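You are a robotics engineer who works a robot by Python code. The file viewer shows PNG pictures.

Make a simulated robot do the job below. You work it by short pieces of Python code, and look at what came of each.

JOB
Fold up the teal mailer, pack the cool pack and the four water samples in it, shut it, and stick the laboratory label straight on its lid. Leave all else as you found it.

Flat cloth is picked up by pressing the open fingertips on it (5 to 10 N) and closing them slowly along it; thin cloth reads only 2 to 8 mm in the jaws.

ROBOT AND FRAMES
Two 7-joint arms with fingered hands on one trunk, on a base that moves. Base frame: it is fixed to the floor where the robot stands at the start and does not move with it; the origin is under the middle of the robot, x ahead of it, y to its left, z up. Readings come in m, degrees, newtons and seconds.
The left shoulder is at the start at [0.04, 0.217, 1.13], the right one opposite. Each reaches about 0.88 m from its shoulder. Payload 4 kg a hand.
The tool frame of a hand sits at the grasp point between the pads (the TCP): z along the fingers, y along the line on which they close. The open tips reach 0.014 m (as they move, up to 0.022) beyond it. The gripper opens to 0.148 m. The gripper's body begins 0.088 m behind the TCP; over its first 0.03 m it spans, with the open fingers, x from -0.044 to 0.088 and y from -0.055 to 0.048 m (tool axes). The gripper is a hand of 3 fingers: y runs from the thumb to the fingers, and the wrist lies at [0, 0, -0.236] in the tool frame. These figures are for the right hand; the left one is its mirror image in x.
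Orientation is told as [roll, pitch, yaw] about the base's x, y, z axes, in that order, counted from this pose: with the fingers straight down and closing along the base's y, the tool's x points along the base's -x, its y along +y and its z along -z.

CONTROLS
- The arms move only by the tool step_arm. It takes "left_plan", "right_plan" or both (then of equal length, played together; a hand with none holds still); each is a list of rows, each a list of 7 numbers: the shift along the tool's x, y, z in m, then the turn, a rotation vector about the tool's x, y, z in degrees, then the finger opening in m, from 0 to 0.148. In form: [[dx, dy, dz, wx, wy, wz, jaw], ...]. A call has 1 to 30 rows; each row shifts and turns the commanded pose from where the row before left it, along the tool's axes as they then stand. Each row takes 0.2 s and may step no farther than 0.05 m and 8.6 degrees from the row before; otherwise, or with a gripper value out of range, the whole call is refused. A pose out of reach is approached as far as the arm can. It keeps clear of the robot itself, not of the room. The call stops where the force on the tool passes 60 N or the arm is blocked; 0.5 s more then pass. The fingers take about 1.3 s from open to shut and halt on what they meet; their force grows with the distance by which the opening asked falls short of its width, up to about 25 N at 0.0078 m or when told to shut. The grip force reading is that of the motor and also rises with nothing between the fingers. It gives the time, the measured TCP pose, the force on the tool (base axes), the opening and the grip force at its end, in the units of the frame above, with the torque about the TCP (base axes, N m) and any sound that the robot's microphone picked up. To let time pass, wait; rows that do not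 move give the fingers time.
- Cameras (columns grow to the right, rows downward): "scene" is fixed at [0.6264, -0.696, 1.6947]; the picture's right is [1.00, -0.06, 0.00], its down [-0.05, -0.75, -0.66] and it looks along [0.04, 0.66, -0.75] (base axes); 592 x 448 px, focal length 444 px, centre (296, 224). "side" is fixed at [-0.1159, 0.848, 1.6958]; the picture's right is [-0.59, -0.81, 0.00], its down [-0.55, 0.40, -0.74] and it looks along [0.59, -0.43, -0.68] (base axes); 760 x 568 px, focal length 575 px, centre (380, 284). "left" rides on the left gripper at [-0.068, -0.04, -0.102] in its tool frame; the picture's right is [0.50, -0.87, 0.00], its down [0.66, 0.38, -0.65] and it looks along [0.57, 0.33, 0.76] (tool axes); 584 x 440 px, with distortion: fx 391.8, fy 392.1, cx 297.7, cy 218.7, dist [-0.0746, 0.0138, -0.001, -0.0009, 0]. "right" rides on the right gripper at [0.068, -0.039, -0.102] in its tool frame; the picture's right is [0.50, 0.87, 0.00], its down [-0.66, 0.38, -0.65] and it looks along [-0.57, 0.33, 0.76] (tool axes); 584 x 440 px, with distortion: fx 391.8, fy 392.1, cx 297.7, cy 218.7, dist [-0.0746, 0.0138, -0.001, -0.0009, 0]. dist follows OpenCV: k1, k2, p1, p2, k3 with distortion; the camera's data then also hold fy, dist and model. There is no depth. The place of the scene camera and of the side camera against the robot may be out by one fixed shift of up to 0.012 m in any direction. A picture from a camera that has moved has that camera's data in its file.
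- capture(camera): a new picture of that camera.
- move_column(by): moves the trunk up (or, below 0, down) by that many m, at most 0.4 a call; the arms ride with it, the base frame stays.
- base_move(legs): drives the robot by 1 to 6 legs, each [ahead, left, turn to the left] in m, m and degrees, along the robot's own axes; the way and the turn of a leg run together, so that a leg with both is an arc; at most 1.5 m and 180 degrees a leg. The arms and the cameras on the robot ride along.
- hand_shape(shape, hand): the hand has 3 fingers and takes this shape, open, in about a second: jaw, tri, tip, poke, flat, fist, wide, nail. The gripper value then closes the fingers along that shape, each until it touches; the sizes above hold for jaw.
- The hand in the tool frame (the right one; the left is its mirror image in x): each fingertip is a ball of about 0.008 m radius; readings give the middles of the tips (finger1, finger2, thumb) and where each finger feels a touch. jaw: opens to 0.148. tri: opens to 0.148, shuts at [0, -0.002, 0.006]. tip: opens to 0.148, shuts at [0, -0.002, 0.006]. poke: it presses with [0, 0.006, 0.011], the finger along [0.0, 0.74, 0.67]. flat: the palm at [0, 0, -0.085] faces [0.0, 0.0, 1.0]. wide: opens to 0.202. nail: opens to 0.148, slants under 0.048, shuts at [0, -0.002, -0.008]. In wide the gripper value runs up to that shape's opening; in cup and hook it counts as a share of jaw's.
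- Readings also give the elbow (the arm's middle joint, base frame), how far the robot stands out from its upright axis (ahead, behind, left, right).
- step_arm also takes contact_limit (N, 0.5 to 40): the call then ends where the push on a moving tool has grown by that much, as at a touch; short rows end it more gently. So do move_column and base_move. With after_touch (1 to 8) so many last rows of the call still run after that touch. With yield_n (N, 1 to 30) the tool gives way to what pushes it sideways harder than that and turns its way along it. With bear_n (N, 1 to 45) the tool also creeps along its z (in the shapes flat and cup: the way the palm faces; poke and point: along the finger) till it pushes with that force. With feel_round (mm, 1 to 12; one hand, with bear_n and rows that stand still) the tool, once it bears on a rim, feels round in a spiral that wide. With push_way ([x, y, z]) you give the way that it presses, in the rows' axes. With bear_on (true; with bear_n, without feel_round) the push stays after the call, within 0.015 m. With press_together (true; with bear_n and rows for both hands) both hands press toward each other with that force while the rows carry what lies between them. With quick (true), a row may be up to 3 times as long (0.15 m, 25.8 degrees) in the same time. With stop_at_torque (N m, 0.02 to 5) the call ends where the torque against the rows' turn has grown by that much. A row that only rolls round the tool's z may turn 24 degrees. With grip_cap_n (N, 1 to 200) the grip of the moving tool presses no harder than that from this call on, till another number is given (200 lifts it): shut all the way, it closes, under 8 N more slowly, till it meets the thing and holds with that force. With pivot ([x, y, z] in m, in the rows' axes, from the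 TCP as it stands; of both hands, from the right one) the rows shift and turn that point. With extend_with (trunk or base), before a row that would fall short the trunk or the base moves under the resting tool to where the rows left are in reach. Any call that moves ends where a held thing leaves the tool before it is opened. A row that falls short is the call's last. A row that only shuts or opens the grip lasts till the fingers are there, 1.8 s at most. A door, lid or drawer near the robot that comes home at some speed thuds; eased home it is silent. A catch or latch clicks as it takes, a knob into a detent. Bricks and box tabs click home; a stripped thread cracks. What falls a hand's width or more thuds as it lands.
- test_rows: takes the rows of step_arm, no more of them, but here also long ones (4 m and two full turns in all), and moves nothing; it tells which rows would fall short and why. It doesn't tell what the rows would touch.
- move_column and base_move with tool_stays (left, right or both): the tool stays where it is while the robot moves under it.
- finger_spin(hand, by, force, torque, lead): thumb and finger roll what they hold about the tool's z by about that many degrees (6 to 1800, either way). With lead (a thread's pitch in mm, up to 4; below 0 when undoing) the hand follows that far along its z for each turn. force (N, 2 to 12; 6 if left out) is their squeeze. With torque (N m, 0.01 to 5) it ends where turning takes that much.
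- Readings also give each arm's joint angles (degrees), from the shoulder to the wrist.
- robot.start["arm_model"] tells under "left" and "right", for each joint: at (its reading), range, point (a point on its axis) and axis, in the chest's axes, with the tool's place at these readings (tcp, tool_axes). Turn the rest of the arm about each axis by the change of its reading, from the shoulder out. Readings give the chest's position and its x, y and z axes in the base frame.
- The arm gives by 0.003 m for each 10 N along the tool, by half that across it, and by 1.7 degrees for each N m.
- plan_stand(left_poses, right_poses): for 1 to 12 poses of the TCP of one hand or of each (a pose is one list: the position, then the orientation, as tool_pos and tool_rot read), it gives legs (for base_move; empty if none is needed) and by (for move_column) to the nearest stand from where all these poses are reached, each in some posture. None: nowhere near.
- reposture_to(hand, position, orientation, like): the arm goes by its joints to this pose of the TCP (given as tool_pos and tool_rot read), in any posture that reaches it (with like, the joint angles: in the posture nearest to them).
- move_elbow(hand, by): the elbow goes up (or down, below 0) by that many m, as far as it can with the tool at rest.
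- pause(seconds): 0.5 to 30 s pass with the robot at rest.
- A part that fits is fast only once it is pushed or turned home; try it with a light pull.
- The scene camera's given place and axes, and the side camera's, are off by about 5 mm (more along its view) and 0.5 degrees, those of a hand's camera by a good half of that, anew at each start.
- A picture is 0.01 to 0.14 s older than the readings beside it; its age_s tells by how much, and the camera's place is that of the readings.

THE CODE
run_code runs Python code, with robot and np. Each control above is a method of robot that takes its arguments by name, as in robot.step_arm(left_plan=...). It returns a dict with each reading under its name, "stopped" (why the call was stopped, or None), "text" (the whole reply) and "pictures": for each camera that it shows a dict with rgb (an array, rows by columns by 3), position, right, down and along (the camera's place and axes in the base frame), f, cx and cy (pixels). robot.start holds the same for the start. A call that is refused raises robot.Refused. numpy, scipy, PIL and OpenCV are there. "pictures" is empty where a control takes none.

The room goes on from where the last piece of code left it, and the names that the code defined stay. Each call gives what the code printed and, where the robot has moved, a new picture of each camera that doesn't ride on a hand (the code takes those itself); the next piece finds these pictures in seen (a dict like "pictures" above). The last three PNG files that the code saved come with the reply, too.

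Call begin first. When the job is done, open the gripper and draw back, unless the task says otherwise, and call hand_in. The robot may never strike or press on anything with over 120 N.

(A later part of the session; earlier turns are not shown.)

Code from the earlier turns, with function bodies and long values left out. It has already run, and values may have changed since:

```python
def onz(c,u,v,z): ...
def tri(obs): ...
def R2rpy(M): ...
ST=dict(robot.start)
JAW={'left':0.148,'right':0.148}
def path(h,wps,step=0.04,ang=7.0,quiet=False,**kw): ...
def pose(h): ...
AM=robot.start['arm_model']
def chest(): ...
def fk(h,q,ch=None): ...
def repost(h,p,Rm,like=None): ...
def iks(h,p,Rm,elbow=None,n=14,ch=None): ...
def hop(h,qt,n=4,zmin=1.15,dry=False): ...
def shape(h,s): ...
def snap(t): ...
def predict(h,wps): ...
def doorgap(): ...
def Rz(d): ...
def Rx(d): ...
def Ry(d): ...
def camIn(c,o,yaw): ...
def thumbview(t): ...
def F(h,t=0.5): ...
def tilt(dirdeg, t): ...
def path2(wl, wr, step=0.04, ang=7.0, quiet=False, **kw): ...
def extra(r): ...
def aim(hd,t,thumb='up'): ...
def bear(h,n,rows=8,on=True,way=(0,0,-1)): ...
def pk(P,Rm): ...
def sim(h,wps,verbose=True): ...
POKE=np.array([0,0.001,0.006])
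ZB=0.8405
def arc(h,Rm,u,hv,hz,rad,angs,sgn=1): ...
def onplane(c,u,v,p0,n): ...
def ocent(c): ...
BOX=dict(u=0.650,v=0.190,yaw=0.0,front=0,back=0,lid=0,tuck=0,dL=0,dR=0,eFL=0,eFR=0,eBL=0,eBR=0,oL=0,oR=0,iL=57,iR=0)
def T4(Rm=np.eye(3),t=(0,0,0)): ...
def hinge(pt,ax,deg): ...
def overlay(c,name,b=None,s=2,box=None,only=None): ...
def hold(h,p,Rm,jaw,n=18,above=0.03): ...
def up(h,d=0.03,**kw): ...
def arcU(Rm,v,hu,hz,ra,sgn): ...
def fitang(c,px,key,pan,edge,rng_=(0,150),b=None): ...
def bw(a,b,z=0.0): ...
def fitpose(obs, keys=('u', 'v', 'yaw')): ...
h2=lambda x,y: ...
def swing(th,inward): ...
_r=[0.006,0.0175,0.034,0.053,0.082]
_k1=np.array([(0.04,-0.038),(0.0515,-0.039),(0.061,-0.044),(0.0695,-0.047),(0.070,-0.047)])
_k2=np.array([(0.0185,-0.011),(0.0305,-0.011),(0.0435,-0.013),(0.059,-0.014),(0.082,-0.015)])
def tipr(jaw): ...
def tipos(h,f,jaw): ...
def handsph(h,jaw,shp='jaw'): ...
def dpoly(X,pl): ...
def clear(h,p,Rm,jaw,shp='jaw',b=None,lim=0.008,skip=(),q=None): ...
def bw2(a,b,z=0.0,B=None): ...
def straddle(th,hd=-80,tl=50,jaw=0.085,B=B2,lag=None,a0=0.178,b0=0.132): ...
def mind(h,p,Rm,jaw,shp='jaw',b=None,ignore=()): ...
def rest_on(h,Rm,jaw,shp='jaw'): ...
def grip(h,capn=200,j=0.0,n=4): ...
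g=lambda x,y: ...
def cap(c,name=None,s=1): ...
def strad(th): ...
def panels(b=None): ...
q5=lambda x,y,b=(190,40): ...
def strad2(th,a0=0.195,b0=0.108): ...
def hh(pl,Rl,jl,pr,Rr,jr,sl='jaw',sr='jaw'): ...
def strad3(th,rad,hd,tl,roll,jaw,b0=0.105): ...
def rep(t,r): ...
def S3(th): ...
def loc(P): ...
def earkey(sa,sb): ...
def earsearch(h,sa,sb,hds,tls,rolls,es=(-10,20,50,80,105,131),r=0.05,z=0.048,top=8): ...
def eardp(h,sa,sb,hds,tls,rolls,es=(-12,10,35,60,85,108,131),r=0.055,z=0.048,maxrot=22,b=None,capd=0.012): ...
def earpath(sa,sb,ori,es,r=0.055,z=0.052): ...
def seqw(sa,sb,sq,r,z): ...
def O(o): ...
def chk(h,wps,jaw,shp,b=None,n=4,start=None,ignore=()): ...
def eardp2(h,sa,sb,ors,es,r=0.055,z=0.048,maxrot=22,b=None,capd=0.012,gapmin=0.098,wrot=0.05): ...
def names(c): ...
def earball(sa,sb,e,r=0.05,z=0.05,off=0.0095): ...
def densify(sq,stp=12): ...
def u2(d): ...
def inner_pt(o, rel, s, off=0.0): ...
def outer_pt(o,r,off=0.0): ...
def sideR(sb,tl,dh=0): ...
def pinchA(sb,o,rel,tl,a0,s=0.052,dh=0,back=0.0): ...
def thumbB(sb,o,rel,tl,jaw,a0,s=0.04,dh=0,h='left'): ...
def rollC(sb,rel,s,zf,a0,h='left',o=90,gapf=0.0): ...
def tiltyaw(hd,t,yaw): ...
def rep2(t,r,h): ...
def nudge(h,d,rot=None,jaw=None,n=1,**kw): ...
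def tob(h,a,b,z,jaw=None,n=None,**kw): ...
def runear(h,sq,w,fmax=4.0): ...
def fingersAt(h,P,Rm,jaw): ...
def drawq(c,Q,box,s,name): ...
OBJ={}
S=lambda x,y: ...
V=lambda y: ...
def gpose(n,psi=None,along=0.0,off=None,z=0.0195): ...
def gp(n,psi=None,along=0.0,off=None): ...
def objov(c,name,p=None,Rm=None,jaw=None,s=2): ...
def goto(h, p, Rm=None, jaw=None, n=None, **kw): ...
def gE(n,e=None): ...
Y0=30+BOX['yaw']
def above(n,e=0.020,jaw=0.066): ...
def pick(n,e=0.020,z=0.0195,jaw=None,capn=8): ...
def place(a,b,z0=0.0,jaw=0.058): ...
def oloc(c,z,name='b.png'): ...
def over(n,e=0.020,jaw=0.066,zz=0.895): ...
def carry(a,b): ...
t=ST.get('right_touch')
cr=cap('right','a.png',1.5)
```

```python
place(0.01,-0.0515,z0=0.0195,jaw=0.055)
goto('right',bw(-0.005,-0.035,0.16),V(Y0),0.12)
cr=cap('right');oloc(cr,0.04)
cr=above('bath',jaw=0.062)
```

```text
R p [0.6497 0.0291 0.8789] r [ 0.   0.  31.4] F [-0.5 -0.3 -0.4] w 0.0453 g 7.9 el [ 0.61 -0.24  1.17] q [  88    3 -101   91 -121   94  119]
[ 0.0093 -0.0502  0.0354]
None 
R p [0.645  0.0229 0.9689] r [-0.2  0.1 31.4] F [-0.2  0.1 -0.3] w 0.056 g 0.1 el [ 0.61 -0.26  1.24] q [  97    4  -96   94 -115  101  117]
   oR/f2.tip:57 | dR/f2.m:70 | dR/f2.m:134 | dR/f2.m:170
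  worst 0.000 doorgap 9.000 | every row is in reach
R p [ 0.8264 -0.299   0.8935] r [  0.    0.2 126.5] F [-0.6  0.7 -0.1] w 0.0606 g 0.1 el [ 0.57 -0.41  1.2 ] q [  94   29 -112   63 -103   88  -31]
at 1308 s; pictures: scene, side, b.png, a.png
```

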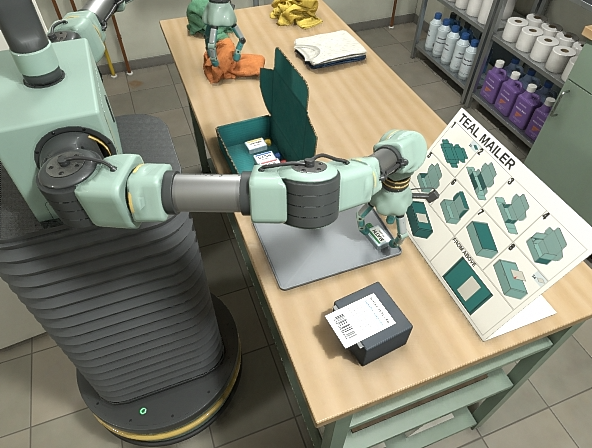

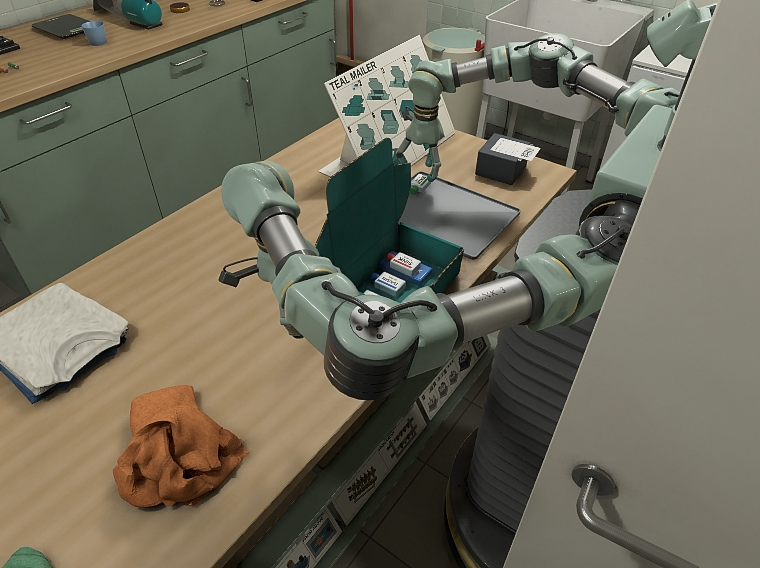

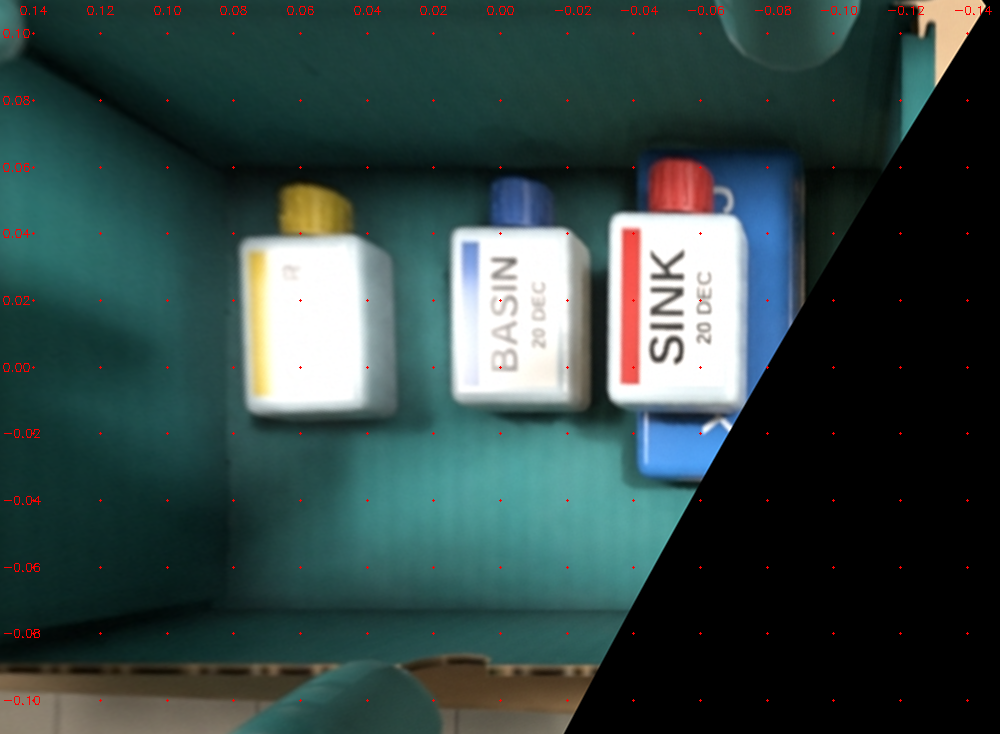

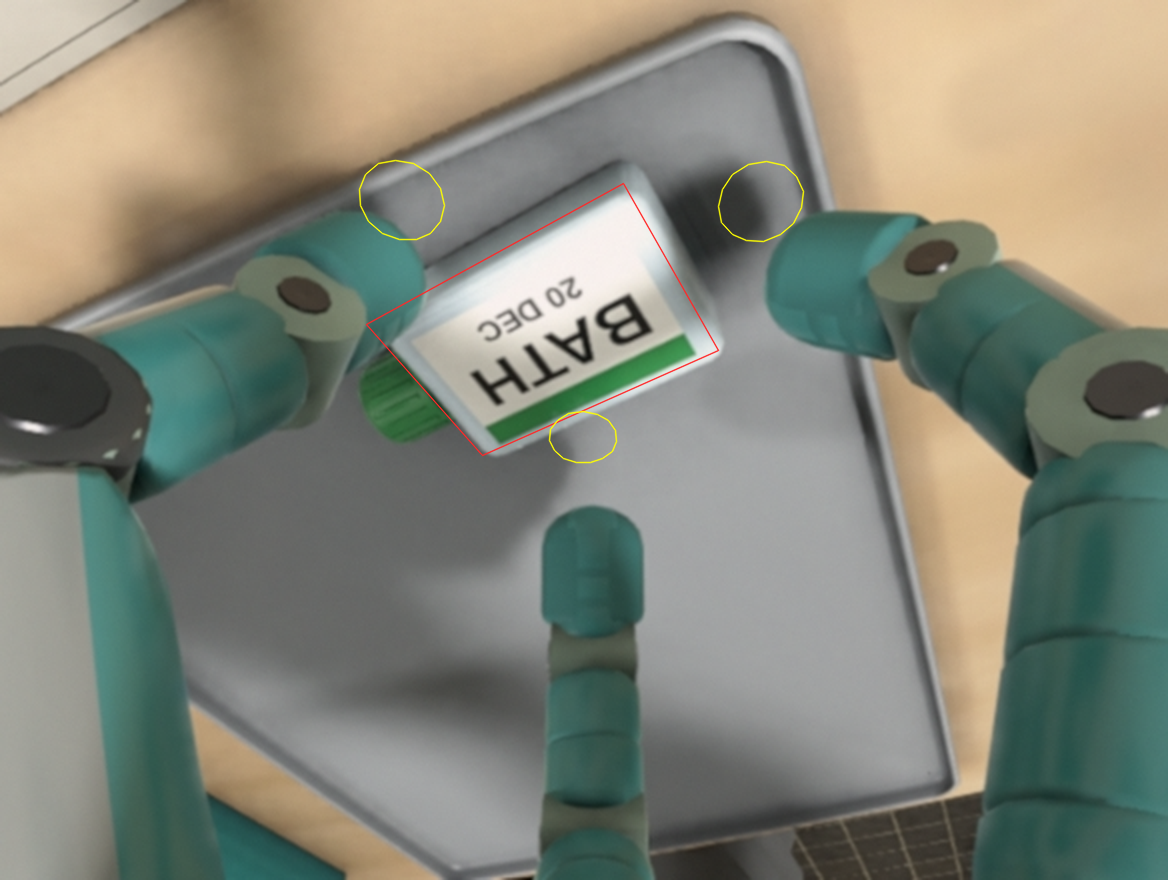

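```python
cs=cap('scene');cd=cap('side')
TL=tri([(cs,460,109),(cd,325,77)]);BR=tri([(cs,487,340),(cd,456,133)]);BLc=onz(cs,387,205,ZB+0.003)
print(TL,BR,BLc)
nrm=np.cross(BR[0]-BLc,TL[0]-BLc);nrm/=np.linalg.norm(nrm);nrm*=-np.sign(nrm[0]);print(nrm)
CARD=(BLc,nrm)
OBJ['bath']['c']=OBJ['bath']['c']+[-0.002,0]
xy,psi=gE('bath',0.020)
nm,X,rad=handsph('right',0.058);X=np.array([*xy,ZB+0.0235])+X@V(psi).T;d=(X-BLc)@nrm-rad
for i in np.argsort(d)[:4]: print(nm[i],d[i].round(3),X[i].round(3))
```

```text
(array([ 1.0501, -0.1947,  1.1111]), [0.0063, 0.0063]) (array([ 0.9037, -0.6082,  0.8387]), [0.0043, 0.0043]) [ 0.9052 -0.1925  0.8435]
[-0.8793 -0.0022  0.4762]
th.d 0.045 [ 0.854 -0.275  0.863]
th.d 0.046 [ 0.856 -0.273  0.868]
th.tip 0.046 [ 0.852 -0.276  0.858]
th.d 0.046 [ 0.857 -0.272  0.872]
at 1308 s; pictures: none, as the robot has not moved
```

```python
xy,psi=pick('bath',z=0.0225,jaw=0.058)
cr=cap('right','a.png',1.5)
```

```text
R p [ 0.8218 -0.2974  0.861 ] r [  0.3   0.2 126.5] F [0.2 0.7 0.2] w 0.0578 g 0.0 el [ 0.57 -0.41  1.18] q [  91   29 -112   63 -104   85  -29]
  grip right 0.0469 8.3 [[0.0189, 0.0107, 0.0051], [-0.0227, 0.0102, 0.0044], [-0.0033, -0.0254, 0.0057]] 
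  grip right 0.0469 7.8 [[0.0188, 0.011, 0.005], [-0.0223, 0.0112, 0.0048], [-0.0028, -0.0257, 0.0039]] 
[[0.0242, 0.014, 0.0042], [-0.0264, 0.0142, 0.005], [-0.0005, -0.0299, 0.005]]
R p [ 0.8222 -0.2988  0.8926] r [  0.2   0.2 126.5] F [ 0.1  0.1 -0.6] w 0.0467 g 7.5 el [ 0.57 -0.42  1.2 ] q [  95   30 -112   64 -103   88  -30]
[[0.0191, 0.0106, 0.0053], [-0.0228, 0.0101, 0.006], [-0.0023, -0.0253, 0.004]]
at 1314 s; pictures: scene, side, a.png
```

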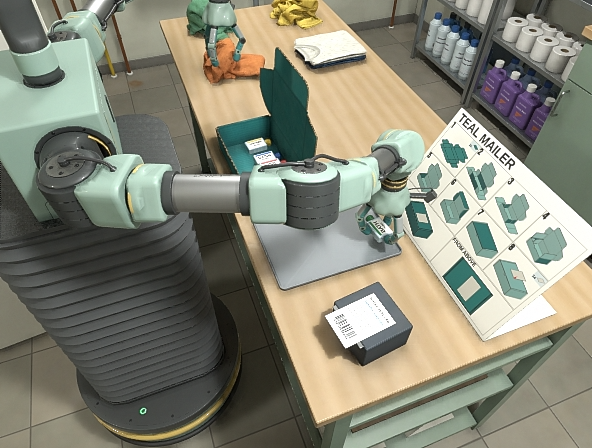

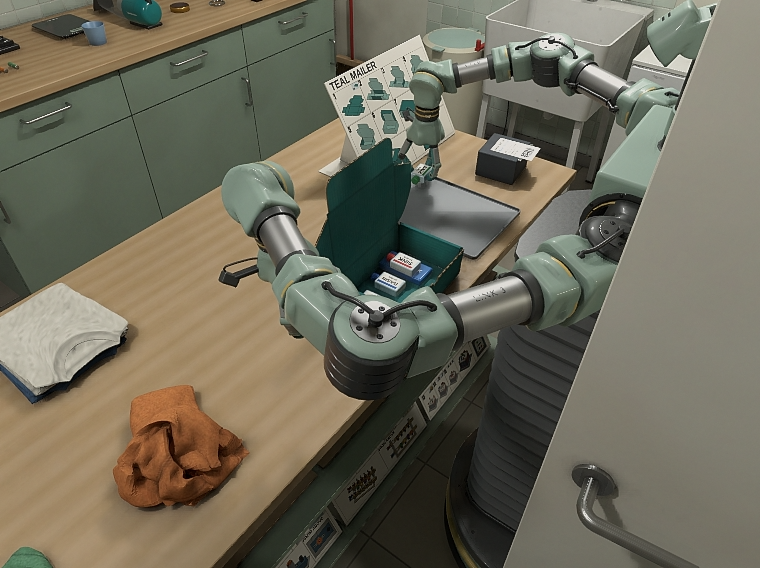

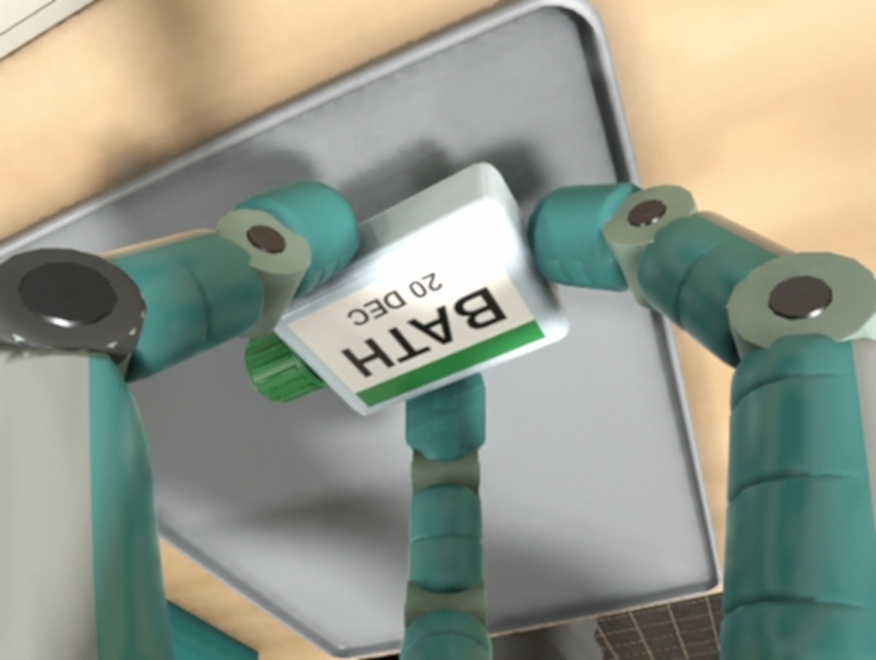

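```python
carry(0.014,0.011);place(0.014,0.011,z0=0.0225,jaw=0.054)
goto('right',bw(-0.01,-0.03,0.17),V(Y0),0.12)
cr=cap('right');overlay(cr,'a.png');oloc(cr,0.043)
```

```text
dR/f2.m:172 | dR/f2.m:136 | dR/f2.m:80 | iR/f1.tip:47 | lid/th.m:35
  worst 0.000 doorgap 9.000 | every row is in reach
R p [0.6531 0.0916 0.9562] r [ 0.5 -0.1 31.3] F [-0.3  0.9 -0.3] w 0.0458 g 8.0 el [ 0.6  -0.19  1.22] q [  95   -6  -96   81 -115  100  114]
[[0.0187, 0.0111, 0.005], [-0.0223, 0.0096, 0.0052], [-0.0032, -0.0253, 0.0048]]
R p [0.6533 0.0912 0.883 ] r [ 0.1 -0.1 31.2] F [ 0.7  0.3 -0.4] w 0.0465 g 8.6 el [ 0.6  -0.18  1.18] q [  88   -7 -101   79 -119   95  117]
[0.0147 0.0118 0.0395]
None 
R p [0.649  0.087  0.9695] r [-0.  -0.1 31.7] F [-1.   0.8  0.3] w 0.0545 g 0.0 el [ 0.6  -0.19  1.24] q [  97   -6  -96   83 -114  101  114]
at 1335 s; pictures: scene, side, a.png, b.png
```

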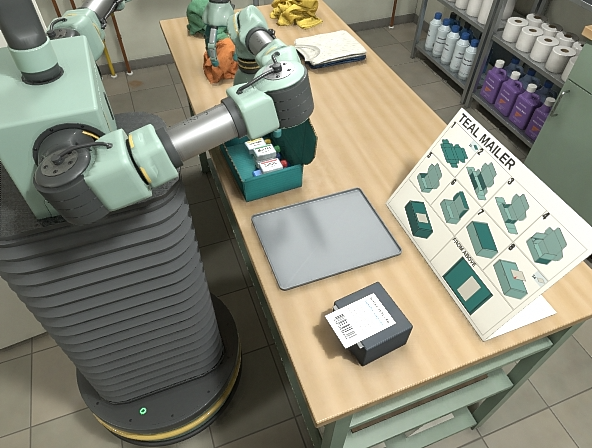

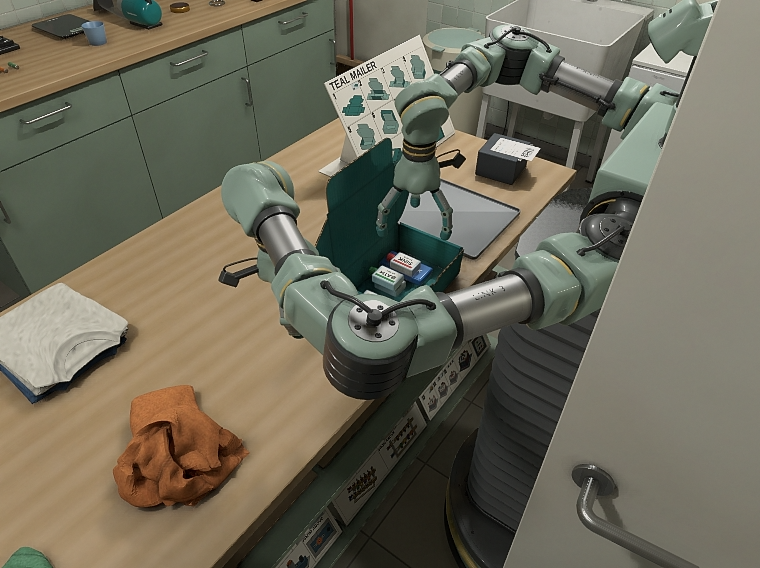

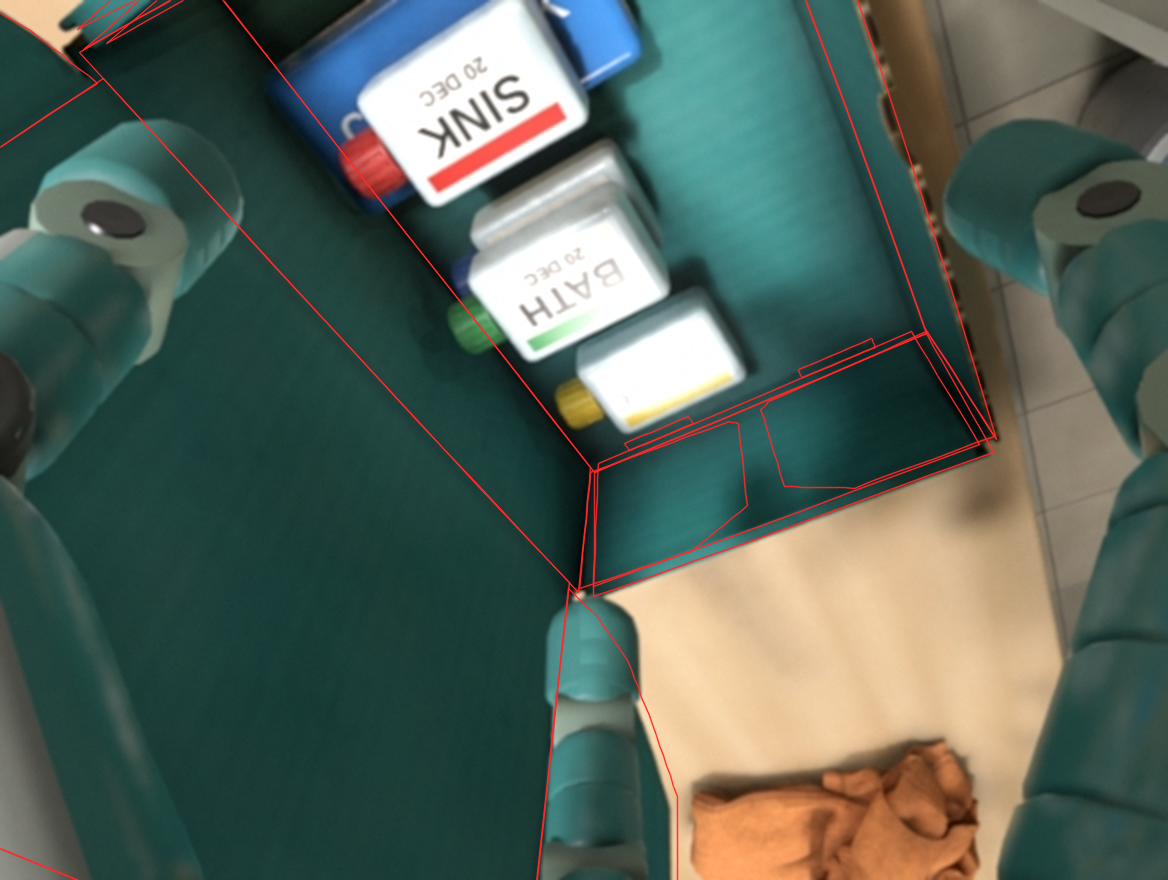

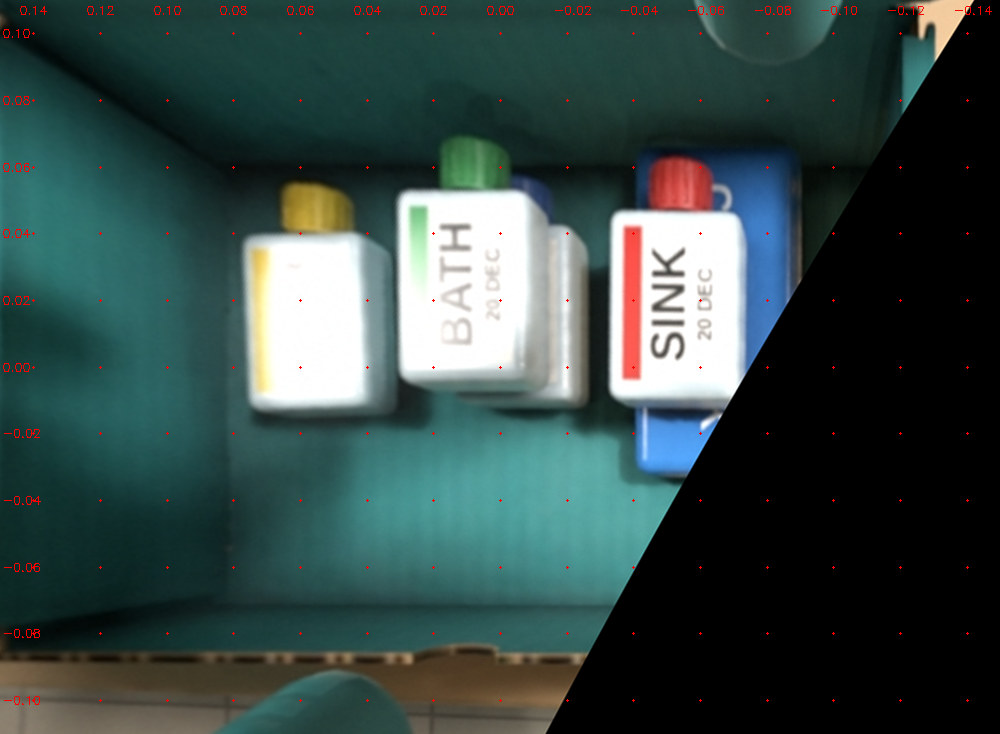

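```python
P_=panels(dict(dL=0,back=90))
for k in('lid','tuck','dL','dR','back','iL'): print(k,loc(P_[k]).tolist())
print(POKE,_r,_k1,_k2)
cs=cap('scene');cd=cap('side')
overlay(cs,'a.png',s=5,box=(190,30,340,220));overlay(cd,'b.png',s=5,box=(300,120,490,320))
```

```text
lid [[0.0795, -0.112, 0.072], [0.0795, -0.112, 0.226], [0.0795, 0.112, 0.226], [0.0795, 0.112, 0.072]]
tuck [[0.0795, -0.1065, 0.226], [0.0795, -0.1065, 0.279], [0.0795, -0.102, 0.289], [0.0795, -0.092, 0.293], [0.0795, 0.092, 0.293], [0.0795, 0.102, 0.289], [0.0795, 0.1065, 0.279], [0.0795, 0.1065, 0.226]]
dL [[0.0795, 0.112, 0.075], [0.0795, 0.128, 0.08], [0.0795, 0.146, 0.092], [0.0795, 0.161, 0.114], [0.0795, 0.175, 0.138], [0.0795, 0.175, 0.196], [0.0795, 0.112, 0.219]]
dR [[0.0795, -0.112, 0.075], [0.0795, -0.128, 0.08], [0.0795, -0.146, 0.092], [0.0795, -0.161, 0.114], [0.0795, -0.175, 0.138], [0.0795, -0.175, 0.196], [0.0795, -0.112, 0.219]]
back [[0.0795, -0.1195, 0.0], [0.0795, -0.1195, 0.072], [0.0795, 0.1195, 0.072], [0.0795, 0.1195, 0.0]]
iL [[-0.076, 0.117, 0.0735], [-0.074, 0.117, 0.0025], [0.074, 0.117, 0.0025], [0.076, 0.117, 0.0735]]
[0.    0.001 0.006] [0.006, 0.0175, 0.034, 0.053, 0.082] [[ 0.04   -0.038 ]
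 [ 0.0515 -0.039 ]
 [ 0.061  -0.044 ]
 [ 0.0695 -0.047 ]
 [ 0.07   -0.047 ]] [[ 0.0185 -0.011 ]
 [ 0.0305 -0.011 ]
 [ 0.0435 -0.013 ]
 [ 0.059  -0.014 ]
 [ 0.082  -0.015 ]]
at 1335 s; pictures: a.png, b.png
```

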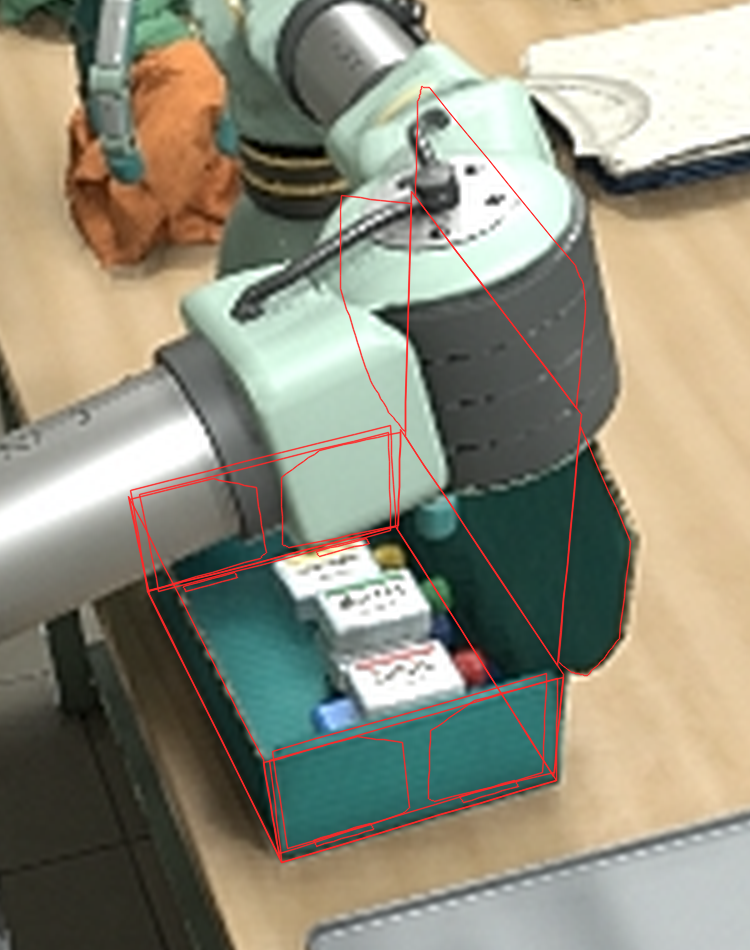

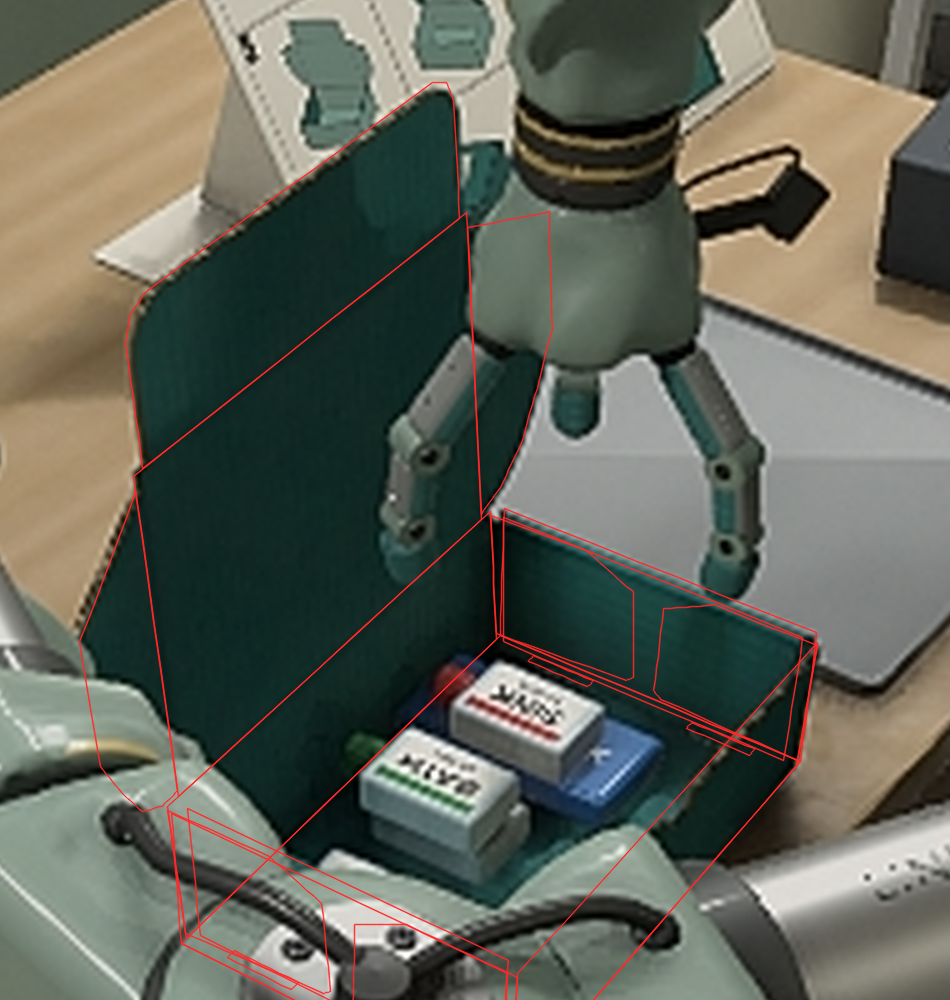

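```python
BOX['dL']=15
def lidfr(b=None):
    pl=panels(b)['lid'];o=0.5*(pl[0]+pl[3]);el=pl[1]-pl[0];el/=np.linalg.norm(el);eb_=pl[3]-pl[0];eb_/=np.linalg.norm(eb_);ni=np.cross(el,eb_)
    return o,el,eb_,ni   # hinge middle, along lid, left, inward normal
print(lidfr())
def dustP(s,phi,rho,al,b=None,gap=0.0):
    o,el,e2,ni=lidfr(b);t=np.radians(phi);d=s*e2*np.cos(t)+ni*np.sin(t);no=s*e2*np.sin(t)-ni*np.cos(t)
    return o+s*e2*0.112+el*al+d*rho+no*(0.0095+gap),no
def holdpose(bb,h='left'):
    o,el,e2,ni=lidfr();return o+el*0.146+e2*bb+ni*0.003,tilt(180+BOX['yaw'],3)@V(90+BOX['yaw'])
PH=[0,15,30,45,60,75,90,105,120,132,144]
def rho(phi): return 0.054-0.008*phi/144
def evalpoke(h,s,x,PN,hp,al=0.10):
    nm,X0,rad=handsph(h,0,'poke');keep=np.array([n!='th.tip' for n in nm]);pen=np.array([0.006 if n=='th.d' else 0 for n in nm]);best=(9,None);wps=[]
    n2,X2,r2=handsph('left' if h=='right' else 'right',0.01);X2=hp[0]+X2@hp[1].T
    for phi,pn in zip(PH,PN):
        t=phi/144;Rm=O((x[0]+(x[1]-x[0])*t,x[2]+(x[3]-x[2])*t,x[4]));p=pk(dustP(s,phi,rho(phi),al)[0],Rm);X=p+X0@Rm.T;wps.append((p,Rm))
        for n,pl in pn.items():
            d=np.where(keep,dpoly(X,pl)-rad-0.0015+pen,9);i=d.argmin()
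            if d[i]<best[0]: best=(d[i],(phi,n,nm[i]))
        D_=np.linalg.norm(X[:,None]-X2[None],axis=2)-rad[:,None]-r2[None]
        if D_.min()-0.015<best[0]: best=(D_.min()-0.015,(phi,'hand'))
    return best,wps
hpL=holdpose(-0.05)
PN=[{k:v for k,v in panels(dict(dR=phi)).items() if k in('lid','tuck','dR','oR')} for phi in PH]
rng=np.random.default_rng(0);res=[]
import time;t0=time.time()
for it in range(900):
    x=[rng.uniform(80,150),rng.uniform(30,100),rng.uniform(35,85),rng.uniform(35,85),rng.choice([0,45,90,135,180,-45,-90,-135])]
    b_,w=evalpoke('right',-1,x,PN,hpL);res.append((b_[0],np.round(x),b_[1]))
res.sort(key=lambda r:-r[0]);print(time.time()-t0)
for r_ in res[:25]: print(round(r_[0],4),r_[1],r_[2])
```

```text
(array([0.7235, 0.0814, 0.9153]), array([0.0697, 0.0019, 0.9976]), array([-0.0279,  0.9996,  0.    ]), array([-0.9972, -0.0279,  0.0698]))
58.57531499862671
0.0087 [150.  50.  47.  72. 180.] (144, 'dR', 'th.d')
0.0085 [136.  35.  66.  76. 135.] (144, 'dR', 'th.d')
0.0085 [148.  47.  45.  77. 180.] (144, 'dR', 'th.d')
0.0085 [140.  35.  54.  43. 180.] (0, 'dR', 'th.d')
0.0084 [108.  32.  47.  82. 135.] (144, 'dR', 'th.d')
0.0083 [115.  31.  74.  81.  90.] (144, 'dR', 'th.d')
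0.0083 [105.  31.  70.  78.  90.] (144, 'dR', 'th.d')
0.0083 [139.  50.  61.  80. 180.] (144, 'dR', 'th.d')
0.0083 [149.  36.  55.  81. 135.] (144, 'dR', 'th.d')
0.0081 [97. 34. 68. 75. 90.] (144, 'dR', 'th.d')
0.008 [122.  33.  84.  85. 135.] (144, 'oR', 'cam')
0.008 [100.  31.  72.  83. 135.] (0, 'dR', 'th.d')
0.008 [119.  34.  76.  74.  90.] (144, 'dR', 'th.d')
0.008 [132.  49.  46.  77. 180.] (0, 'dR', 'th.d')
0.008 [107.  31.  76.  60.  90.] (144, 'dR', 'th.d')
0.0079 [131.  41.  47.  55. 180.] (0, 'dR', 'th.d')
0.0079 [94. 32. 66. 62. 90.] (144, 'dR', 'th.d')
0.0079 [123.  37.  47.  75. 135.] (144, 'hand')
0.0079 [130.  33.  44.  51. 180.] (0, 'dR', 'th.d')
0.0079 [143.  41.  50.  84. 135.] (144, 'dR', 'th.d')
0.0079 [116.  34.  56.  64.  90.] (144, 'dR', 'th.d')
0.0078 [132.  65.  53.  79. 180.] (144, 'dR', 'f2.d')
0.0075 [102.  42.  67.  75.  90.] (144, 'dR', 'th.d')
0.0074 [118.  45.  66.  84.  45.] (144, 'dR', 'th.d')
0.0073 [103.  31.  81.  71.  45.] (144, 'dR', 'th.d')
at 1335 s; pictures: none, as the robot has not moved
```

```python
for x in([125,65,55,70,180],[120,60,45,60,180],[115,60,50,65,135],[100,45,65,70,90],[110,65,50,70,180]):
    b_,w=evalpoke('right',-1,x,PN,hpL);print(x,b_)
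    pre=[((0.61,-0.15,1.03),V(Y0),0),((0.63,-0.25,1.03),w[0][1],0),(w[0][0]+[0.02,-0.05,0],w[0][1],0)]
    sim('right',pre+[w[i] for i in(0,4,7,10)])
hp=hpL
wl=[((0.64,0.33,1.19),V(88),0.07),(hp[0]+[0,0,0.115],hp[1],0.07),(hp[0],hp[1],0.07)]
chk('left',wl,0.07,'jaw');sim('left',wl)
```

```text
[125, 65, 55, 70, 180] (np.float64(0.0039900136016561075), (144, 'dR', 'f2.d'))
   q [ 105   32  -95  118 -111  105  111] el [ 0.56 -0.42  1.27] err 0.000
   q [ 84  52 -85  83 -77 115  48] el [ 0.49 -0.52  1.17] err 0.000
   q [ 88  14 -97  24 -86 138  17] el [ 0.6  -0.31  1.17] err 0.000
   q [ 85  17 -88  43 -80 120  41] el [ 0.6  -0.34  1.17] err 0.000
   q [ 71  38 -70  91 -74  74  97] el [ 0.53 -0.46  1.1 ] err 0.000
   q [ 62  41 -65 111 -92  48 137] el [ 0.51 -0.48  1.07] err 0.000
   q [  48   34  -53  120 -133   52  170] el [ 0.49 -0.44  1.  ] err 0.000
  worst 0.000 doorgap 9.000 | every row is in reach
[120, 60, 45, 60, 180] (np.float64(0.0029215908670574965), (144, 'dR', 'f2.d'))
   q [ 105   32  -95  118 -111  105  111] el [ 0.56 -0.42  1.27] err 0.000
   q [ 87  55 -85  92 -80 106  62] el [ 0.48 -0.54  1.19] err 0.000
   q [ 89  23 -90  49 -83 115  47] el [ 0.59 -0.37  1.19] err 0.000
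   q [ 88  23 -86  59 -82 106  60] el [ 0.59 -0.37  1.18] err 0.000
   q [ 76  39 -72  97 -85  72 113] el [ 0.54 -0.46  1.13] err 0.000
   q [  66   39  -65  115 -110   59  154] el [ 0.52 -0.47  1.09] err 0.000
   q [  49   27  -47  123 -148   78  170] el [ 0.51 -0.4   0.99] err 0.000
  worst 0.000 doorgap 9.000 | every row is in reach
[115, 60, 50, 65, 135] (np.float64(-0.011435019318531935), (144, 'hand'))
   q [ 105   32  -95  118 -111  105  111] el [ 0.56 -0.42  1.27] err 0.000
   q [ 83  57 -82  92 -76 103  20] el [ 0.47 -0.55  1.17] err 0.000
   q [ 86  26 -87  51 -79 111   8] el [ 0.58 -0.39  1.17] err 0.000
   q [ 85  25 -83  61 -78 101  20] el [ 0.58 -0.39  1.17] err 0.000
   q [ 73  41 -72  99 -81  66  69] el [ 0.53 -0.48  1.12] err 0.000
   q [  63   41  -64  116 -109   52  111] el [ 0.51 -0.48  1.07] err 0.000
   q [  53   34  -57  124 -145   60  137] el [ 0.51 -0.44  1.02] err 0.000
  worst 0.000 doorgap 9.000 | every row is in reach
[100, 45, 65, 70, 90] (np.float64(0.007210620894134245), (144, 'dR', 'th.d'))
   q [ 105   32  -95  118 -111  105  111] el [ 0.56 -0.42  1.27] err 0.000
   q [ 68  64 -71  96 -61  87 -17] el [ 0.42 -0.57  1.13] err 0.000
   q [ 76  36 -75  64 -66  91 -20] el [ 0.55 -0.45  1.12] err 0.000
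   q [ 74  35 -74  74 -65  81 -10] el [ 0.55 -0.44  1.11] err 0.000
   q [ 64  48 -70 111 -84  41  45] el [ 0.49 -0.51  1.09] err 0.000
   q [  47   38  -52  128 -142   55   90] el [ 0.48 -0.46  1.  ] err 0.000
   q [  40   27  -45  128 -162   70   92] el [ 0.47 -0.4   0.95] err 0.008
  worst 0.008 doorgap 9.000 | every row is in reach
[110, 65, 50, 70, 180] (np.float64(0.0039900136016561075), (144, 'dR', 'f2.d'))
   q [ 105   32  -95  118 -111  105  111] el [ 0.56 -0.42  1.27] err 0.000
   q [ 82  59 -81  96 -75  97  72] el [ 0.45 -0.56  1.17] err 0.000
   q [ 85  30 -84  58 -77 103  63] el [ 0.57 -0.41  1.17] err 0.000
   q [ 84  29 -82  68 -77  94  74] el [ 0.58 -0.41  1.16] err 0.000
   q [ 73  42 -73 100 -78  62 114] el [ 0.52 -0.48  1.12] err 0.000
   q [ 64  43 -69 114 -99  44 149] el [ 0.51 -0.48  1.08] err 0.000
   q [  48   34  -53  120 -133   52  170] el [ 0.49 -0.44  1.  ] err 0.000
  worst 0.000 doorgap 9.000 | every row is in reach
   dL/th.d:99 | tuck/th.tip:29 | tuck/palm:10
   q [ 125   58  -97   95 -127  145  -20] el [0.43 0.47 1.32] err 0.000
   q [ 110   15  -84   69 -126  140    7] el [0.58 0.24 1.32] err 0.000
   q [  96   18  -80   81 -131  131   19] el [0.6  0.26 1.23] err 0.000
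  worst 0.000 doorgap 0.127 | left hand would fall short: row 2, 3 (row 2: the arm would meet the other arm; short by 0.102 m and 1.0 degrees; another posture of the arm reaches the last pose; with extend_with the robot looks for a place from which the rows are in reach)
at 1335 s; pictures: scene, side
```

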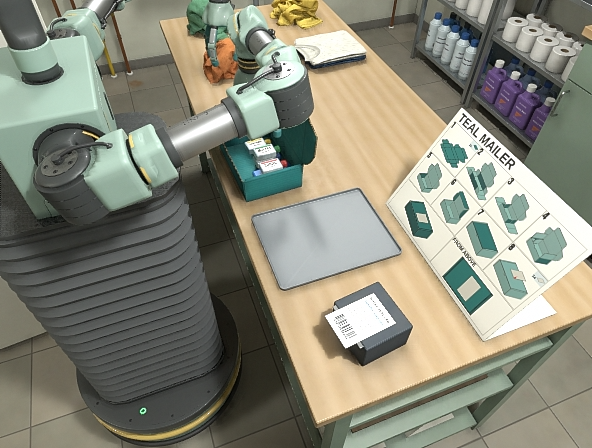

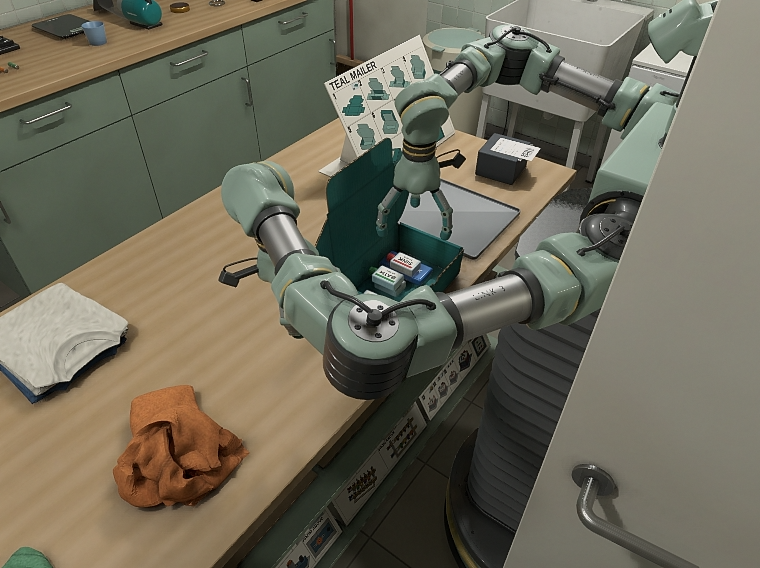

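```python
for x in([112,66,55,75,180],[112,66,55,75,170],[112,64,55,72,160]):
    b_,w=evalpoke('right',-1,x,PN,hpL);print(x,b_)
xR=[112,65,55,74,172];b_,wR=evalpoke('right',-1,xR,PN,hpL);print(b_)
path('right',[((0.61,-0.17,1.03),V(Y0),0.05)],quiet=True)
shape('right','poke');print(JAW,ST['right_fingertips'])
pre=[((0.63,-0.25,1.03),wR[0][1],None),(wR[0][0]+[0.02,-0.05,0],wR[0][1],None)]
chk('right',pre,0,'poke');sim('right',pre+[wR[i] for i in(0,4,7,10)])
path('right',pre)
sim('left',wl)
```

```text
[112, 66, 55, 75, 180] (np.float64(0.005234430791634527), (144, 'dR', 'f2.d'))
[112, 66, 55, 75, 170] (np.float64(0.006170114109238695), (144, 'dR', 'f2.d'))
[112, 64, 55, 72, 160] (np.float64(0.0072165122495449), (144, 'dR', 'f2.d'))
(np.float64(0.006173440933570841), (144, 'dR', 'f2.d'))
{'left': 0.07, 'right': 0.0} [[0.0139, 0.0082, -0.0314], [-0.0158, 0.0087, -0.0308], [-0.0007, 0.0053, 0.0054]]
   dR/f2.m:100 | dR/th.tip:41
   q [ 80  58 -80  92 -71 100  58] el [ 0.46 -0.55  1.16] err 0.000
   q [ 84  28 -85  52 -75 108  47] el [ 0.58 -0.4   1.16] err 0.000
   q [ 82  27 -81  63 -74  98  60] el [ 0.58 -0.4   1.15] err 0.000
   q [ 70  42 -72  98 -72  61  99] el [ 0.52 -0.48  1.1 ] err 0.000
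   q [ 63  44 -70 114 -92  38 136] el [ 0.5  -0.49  1.07] err 0.000
   q [  48   36  -56  120 -132   43  165] el [ 0.49 -0.45  1.  ] err 0.000
  worst 0.000 doorgap 9.000 | every row is in reach
R p [ 0.768  -0.1407  1.0166] r [54.8 -6.6 28.1] F [ 1.  -0.3 -0.4] w 0.0 g 0.0 el [ 0.58 -0.41  1.16] q [ 84  29 -85  54 -75 107  48]
   q [ 125   58  -97   95 -127  145  -20] el [0.42 0.47 1.31] err 0.000
   q [ 110   15  -84   70 -126  140    7] el [0.58 0.24 1.32] err 0.000
   q [  96   18  -80   81 -131  131   19] el [0.6  0.26 1.23] err 0.000
  worst 0.000 doorgap 0.127 | every row is in reach
at 1342 s; pictures: scene, side
```

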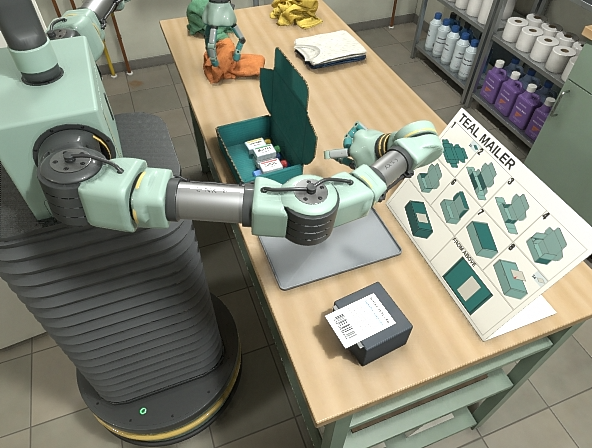

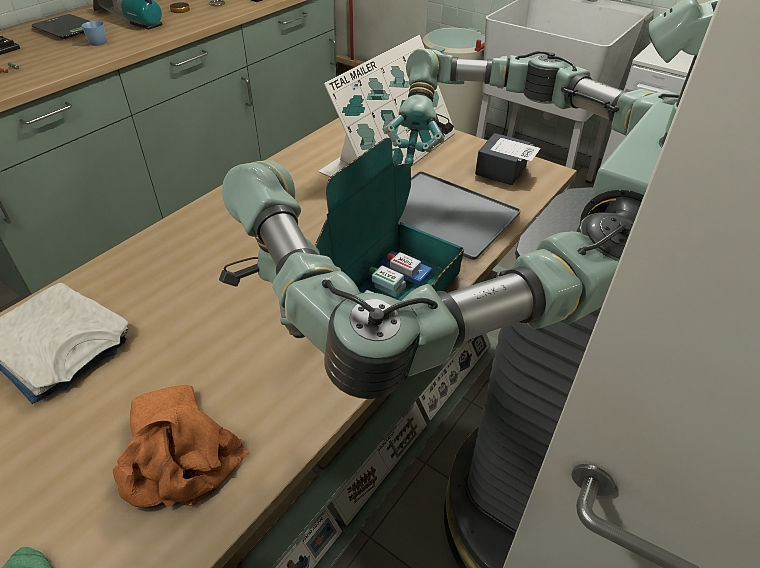

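```python
print(AM['left']['range'],AM['right']['range'])
path('left',wl[:2]);print(doorgap())
cl=cap('left');cr=cap('right');overlay(cl,'a.png');overlay(cr,'b.png')
```

```text
[[-66.0, 170.0], [-23.0, 147.0], [-147.0, 147.0], [2.0, 144.0], [-164.0, 164.0], [-164.0, 164.0], [-172.0, 172.0]] [[-66.0, 170.0], [-23.0, 147.0], [-147.0, 147.0], [2.0, 144.0], [-164.0, 164.0], [-164.0, 164.0], [-172.0, 172.0]]
L p [0.7356 0.0305 1.1754] r [ 3.  -0.2 91.3] F [ 0.1  0.1 -0.2] w 0.0694 g 0.1 el [0.58 0.24 1.33] q [ 112   15  -84   69 -125  140    7]
0.207
at 1346 s; pictures: scene, side, a.png, b.png
```

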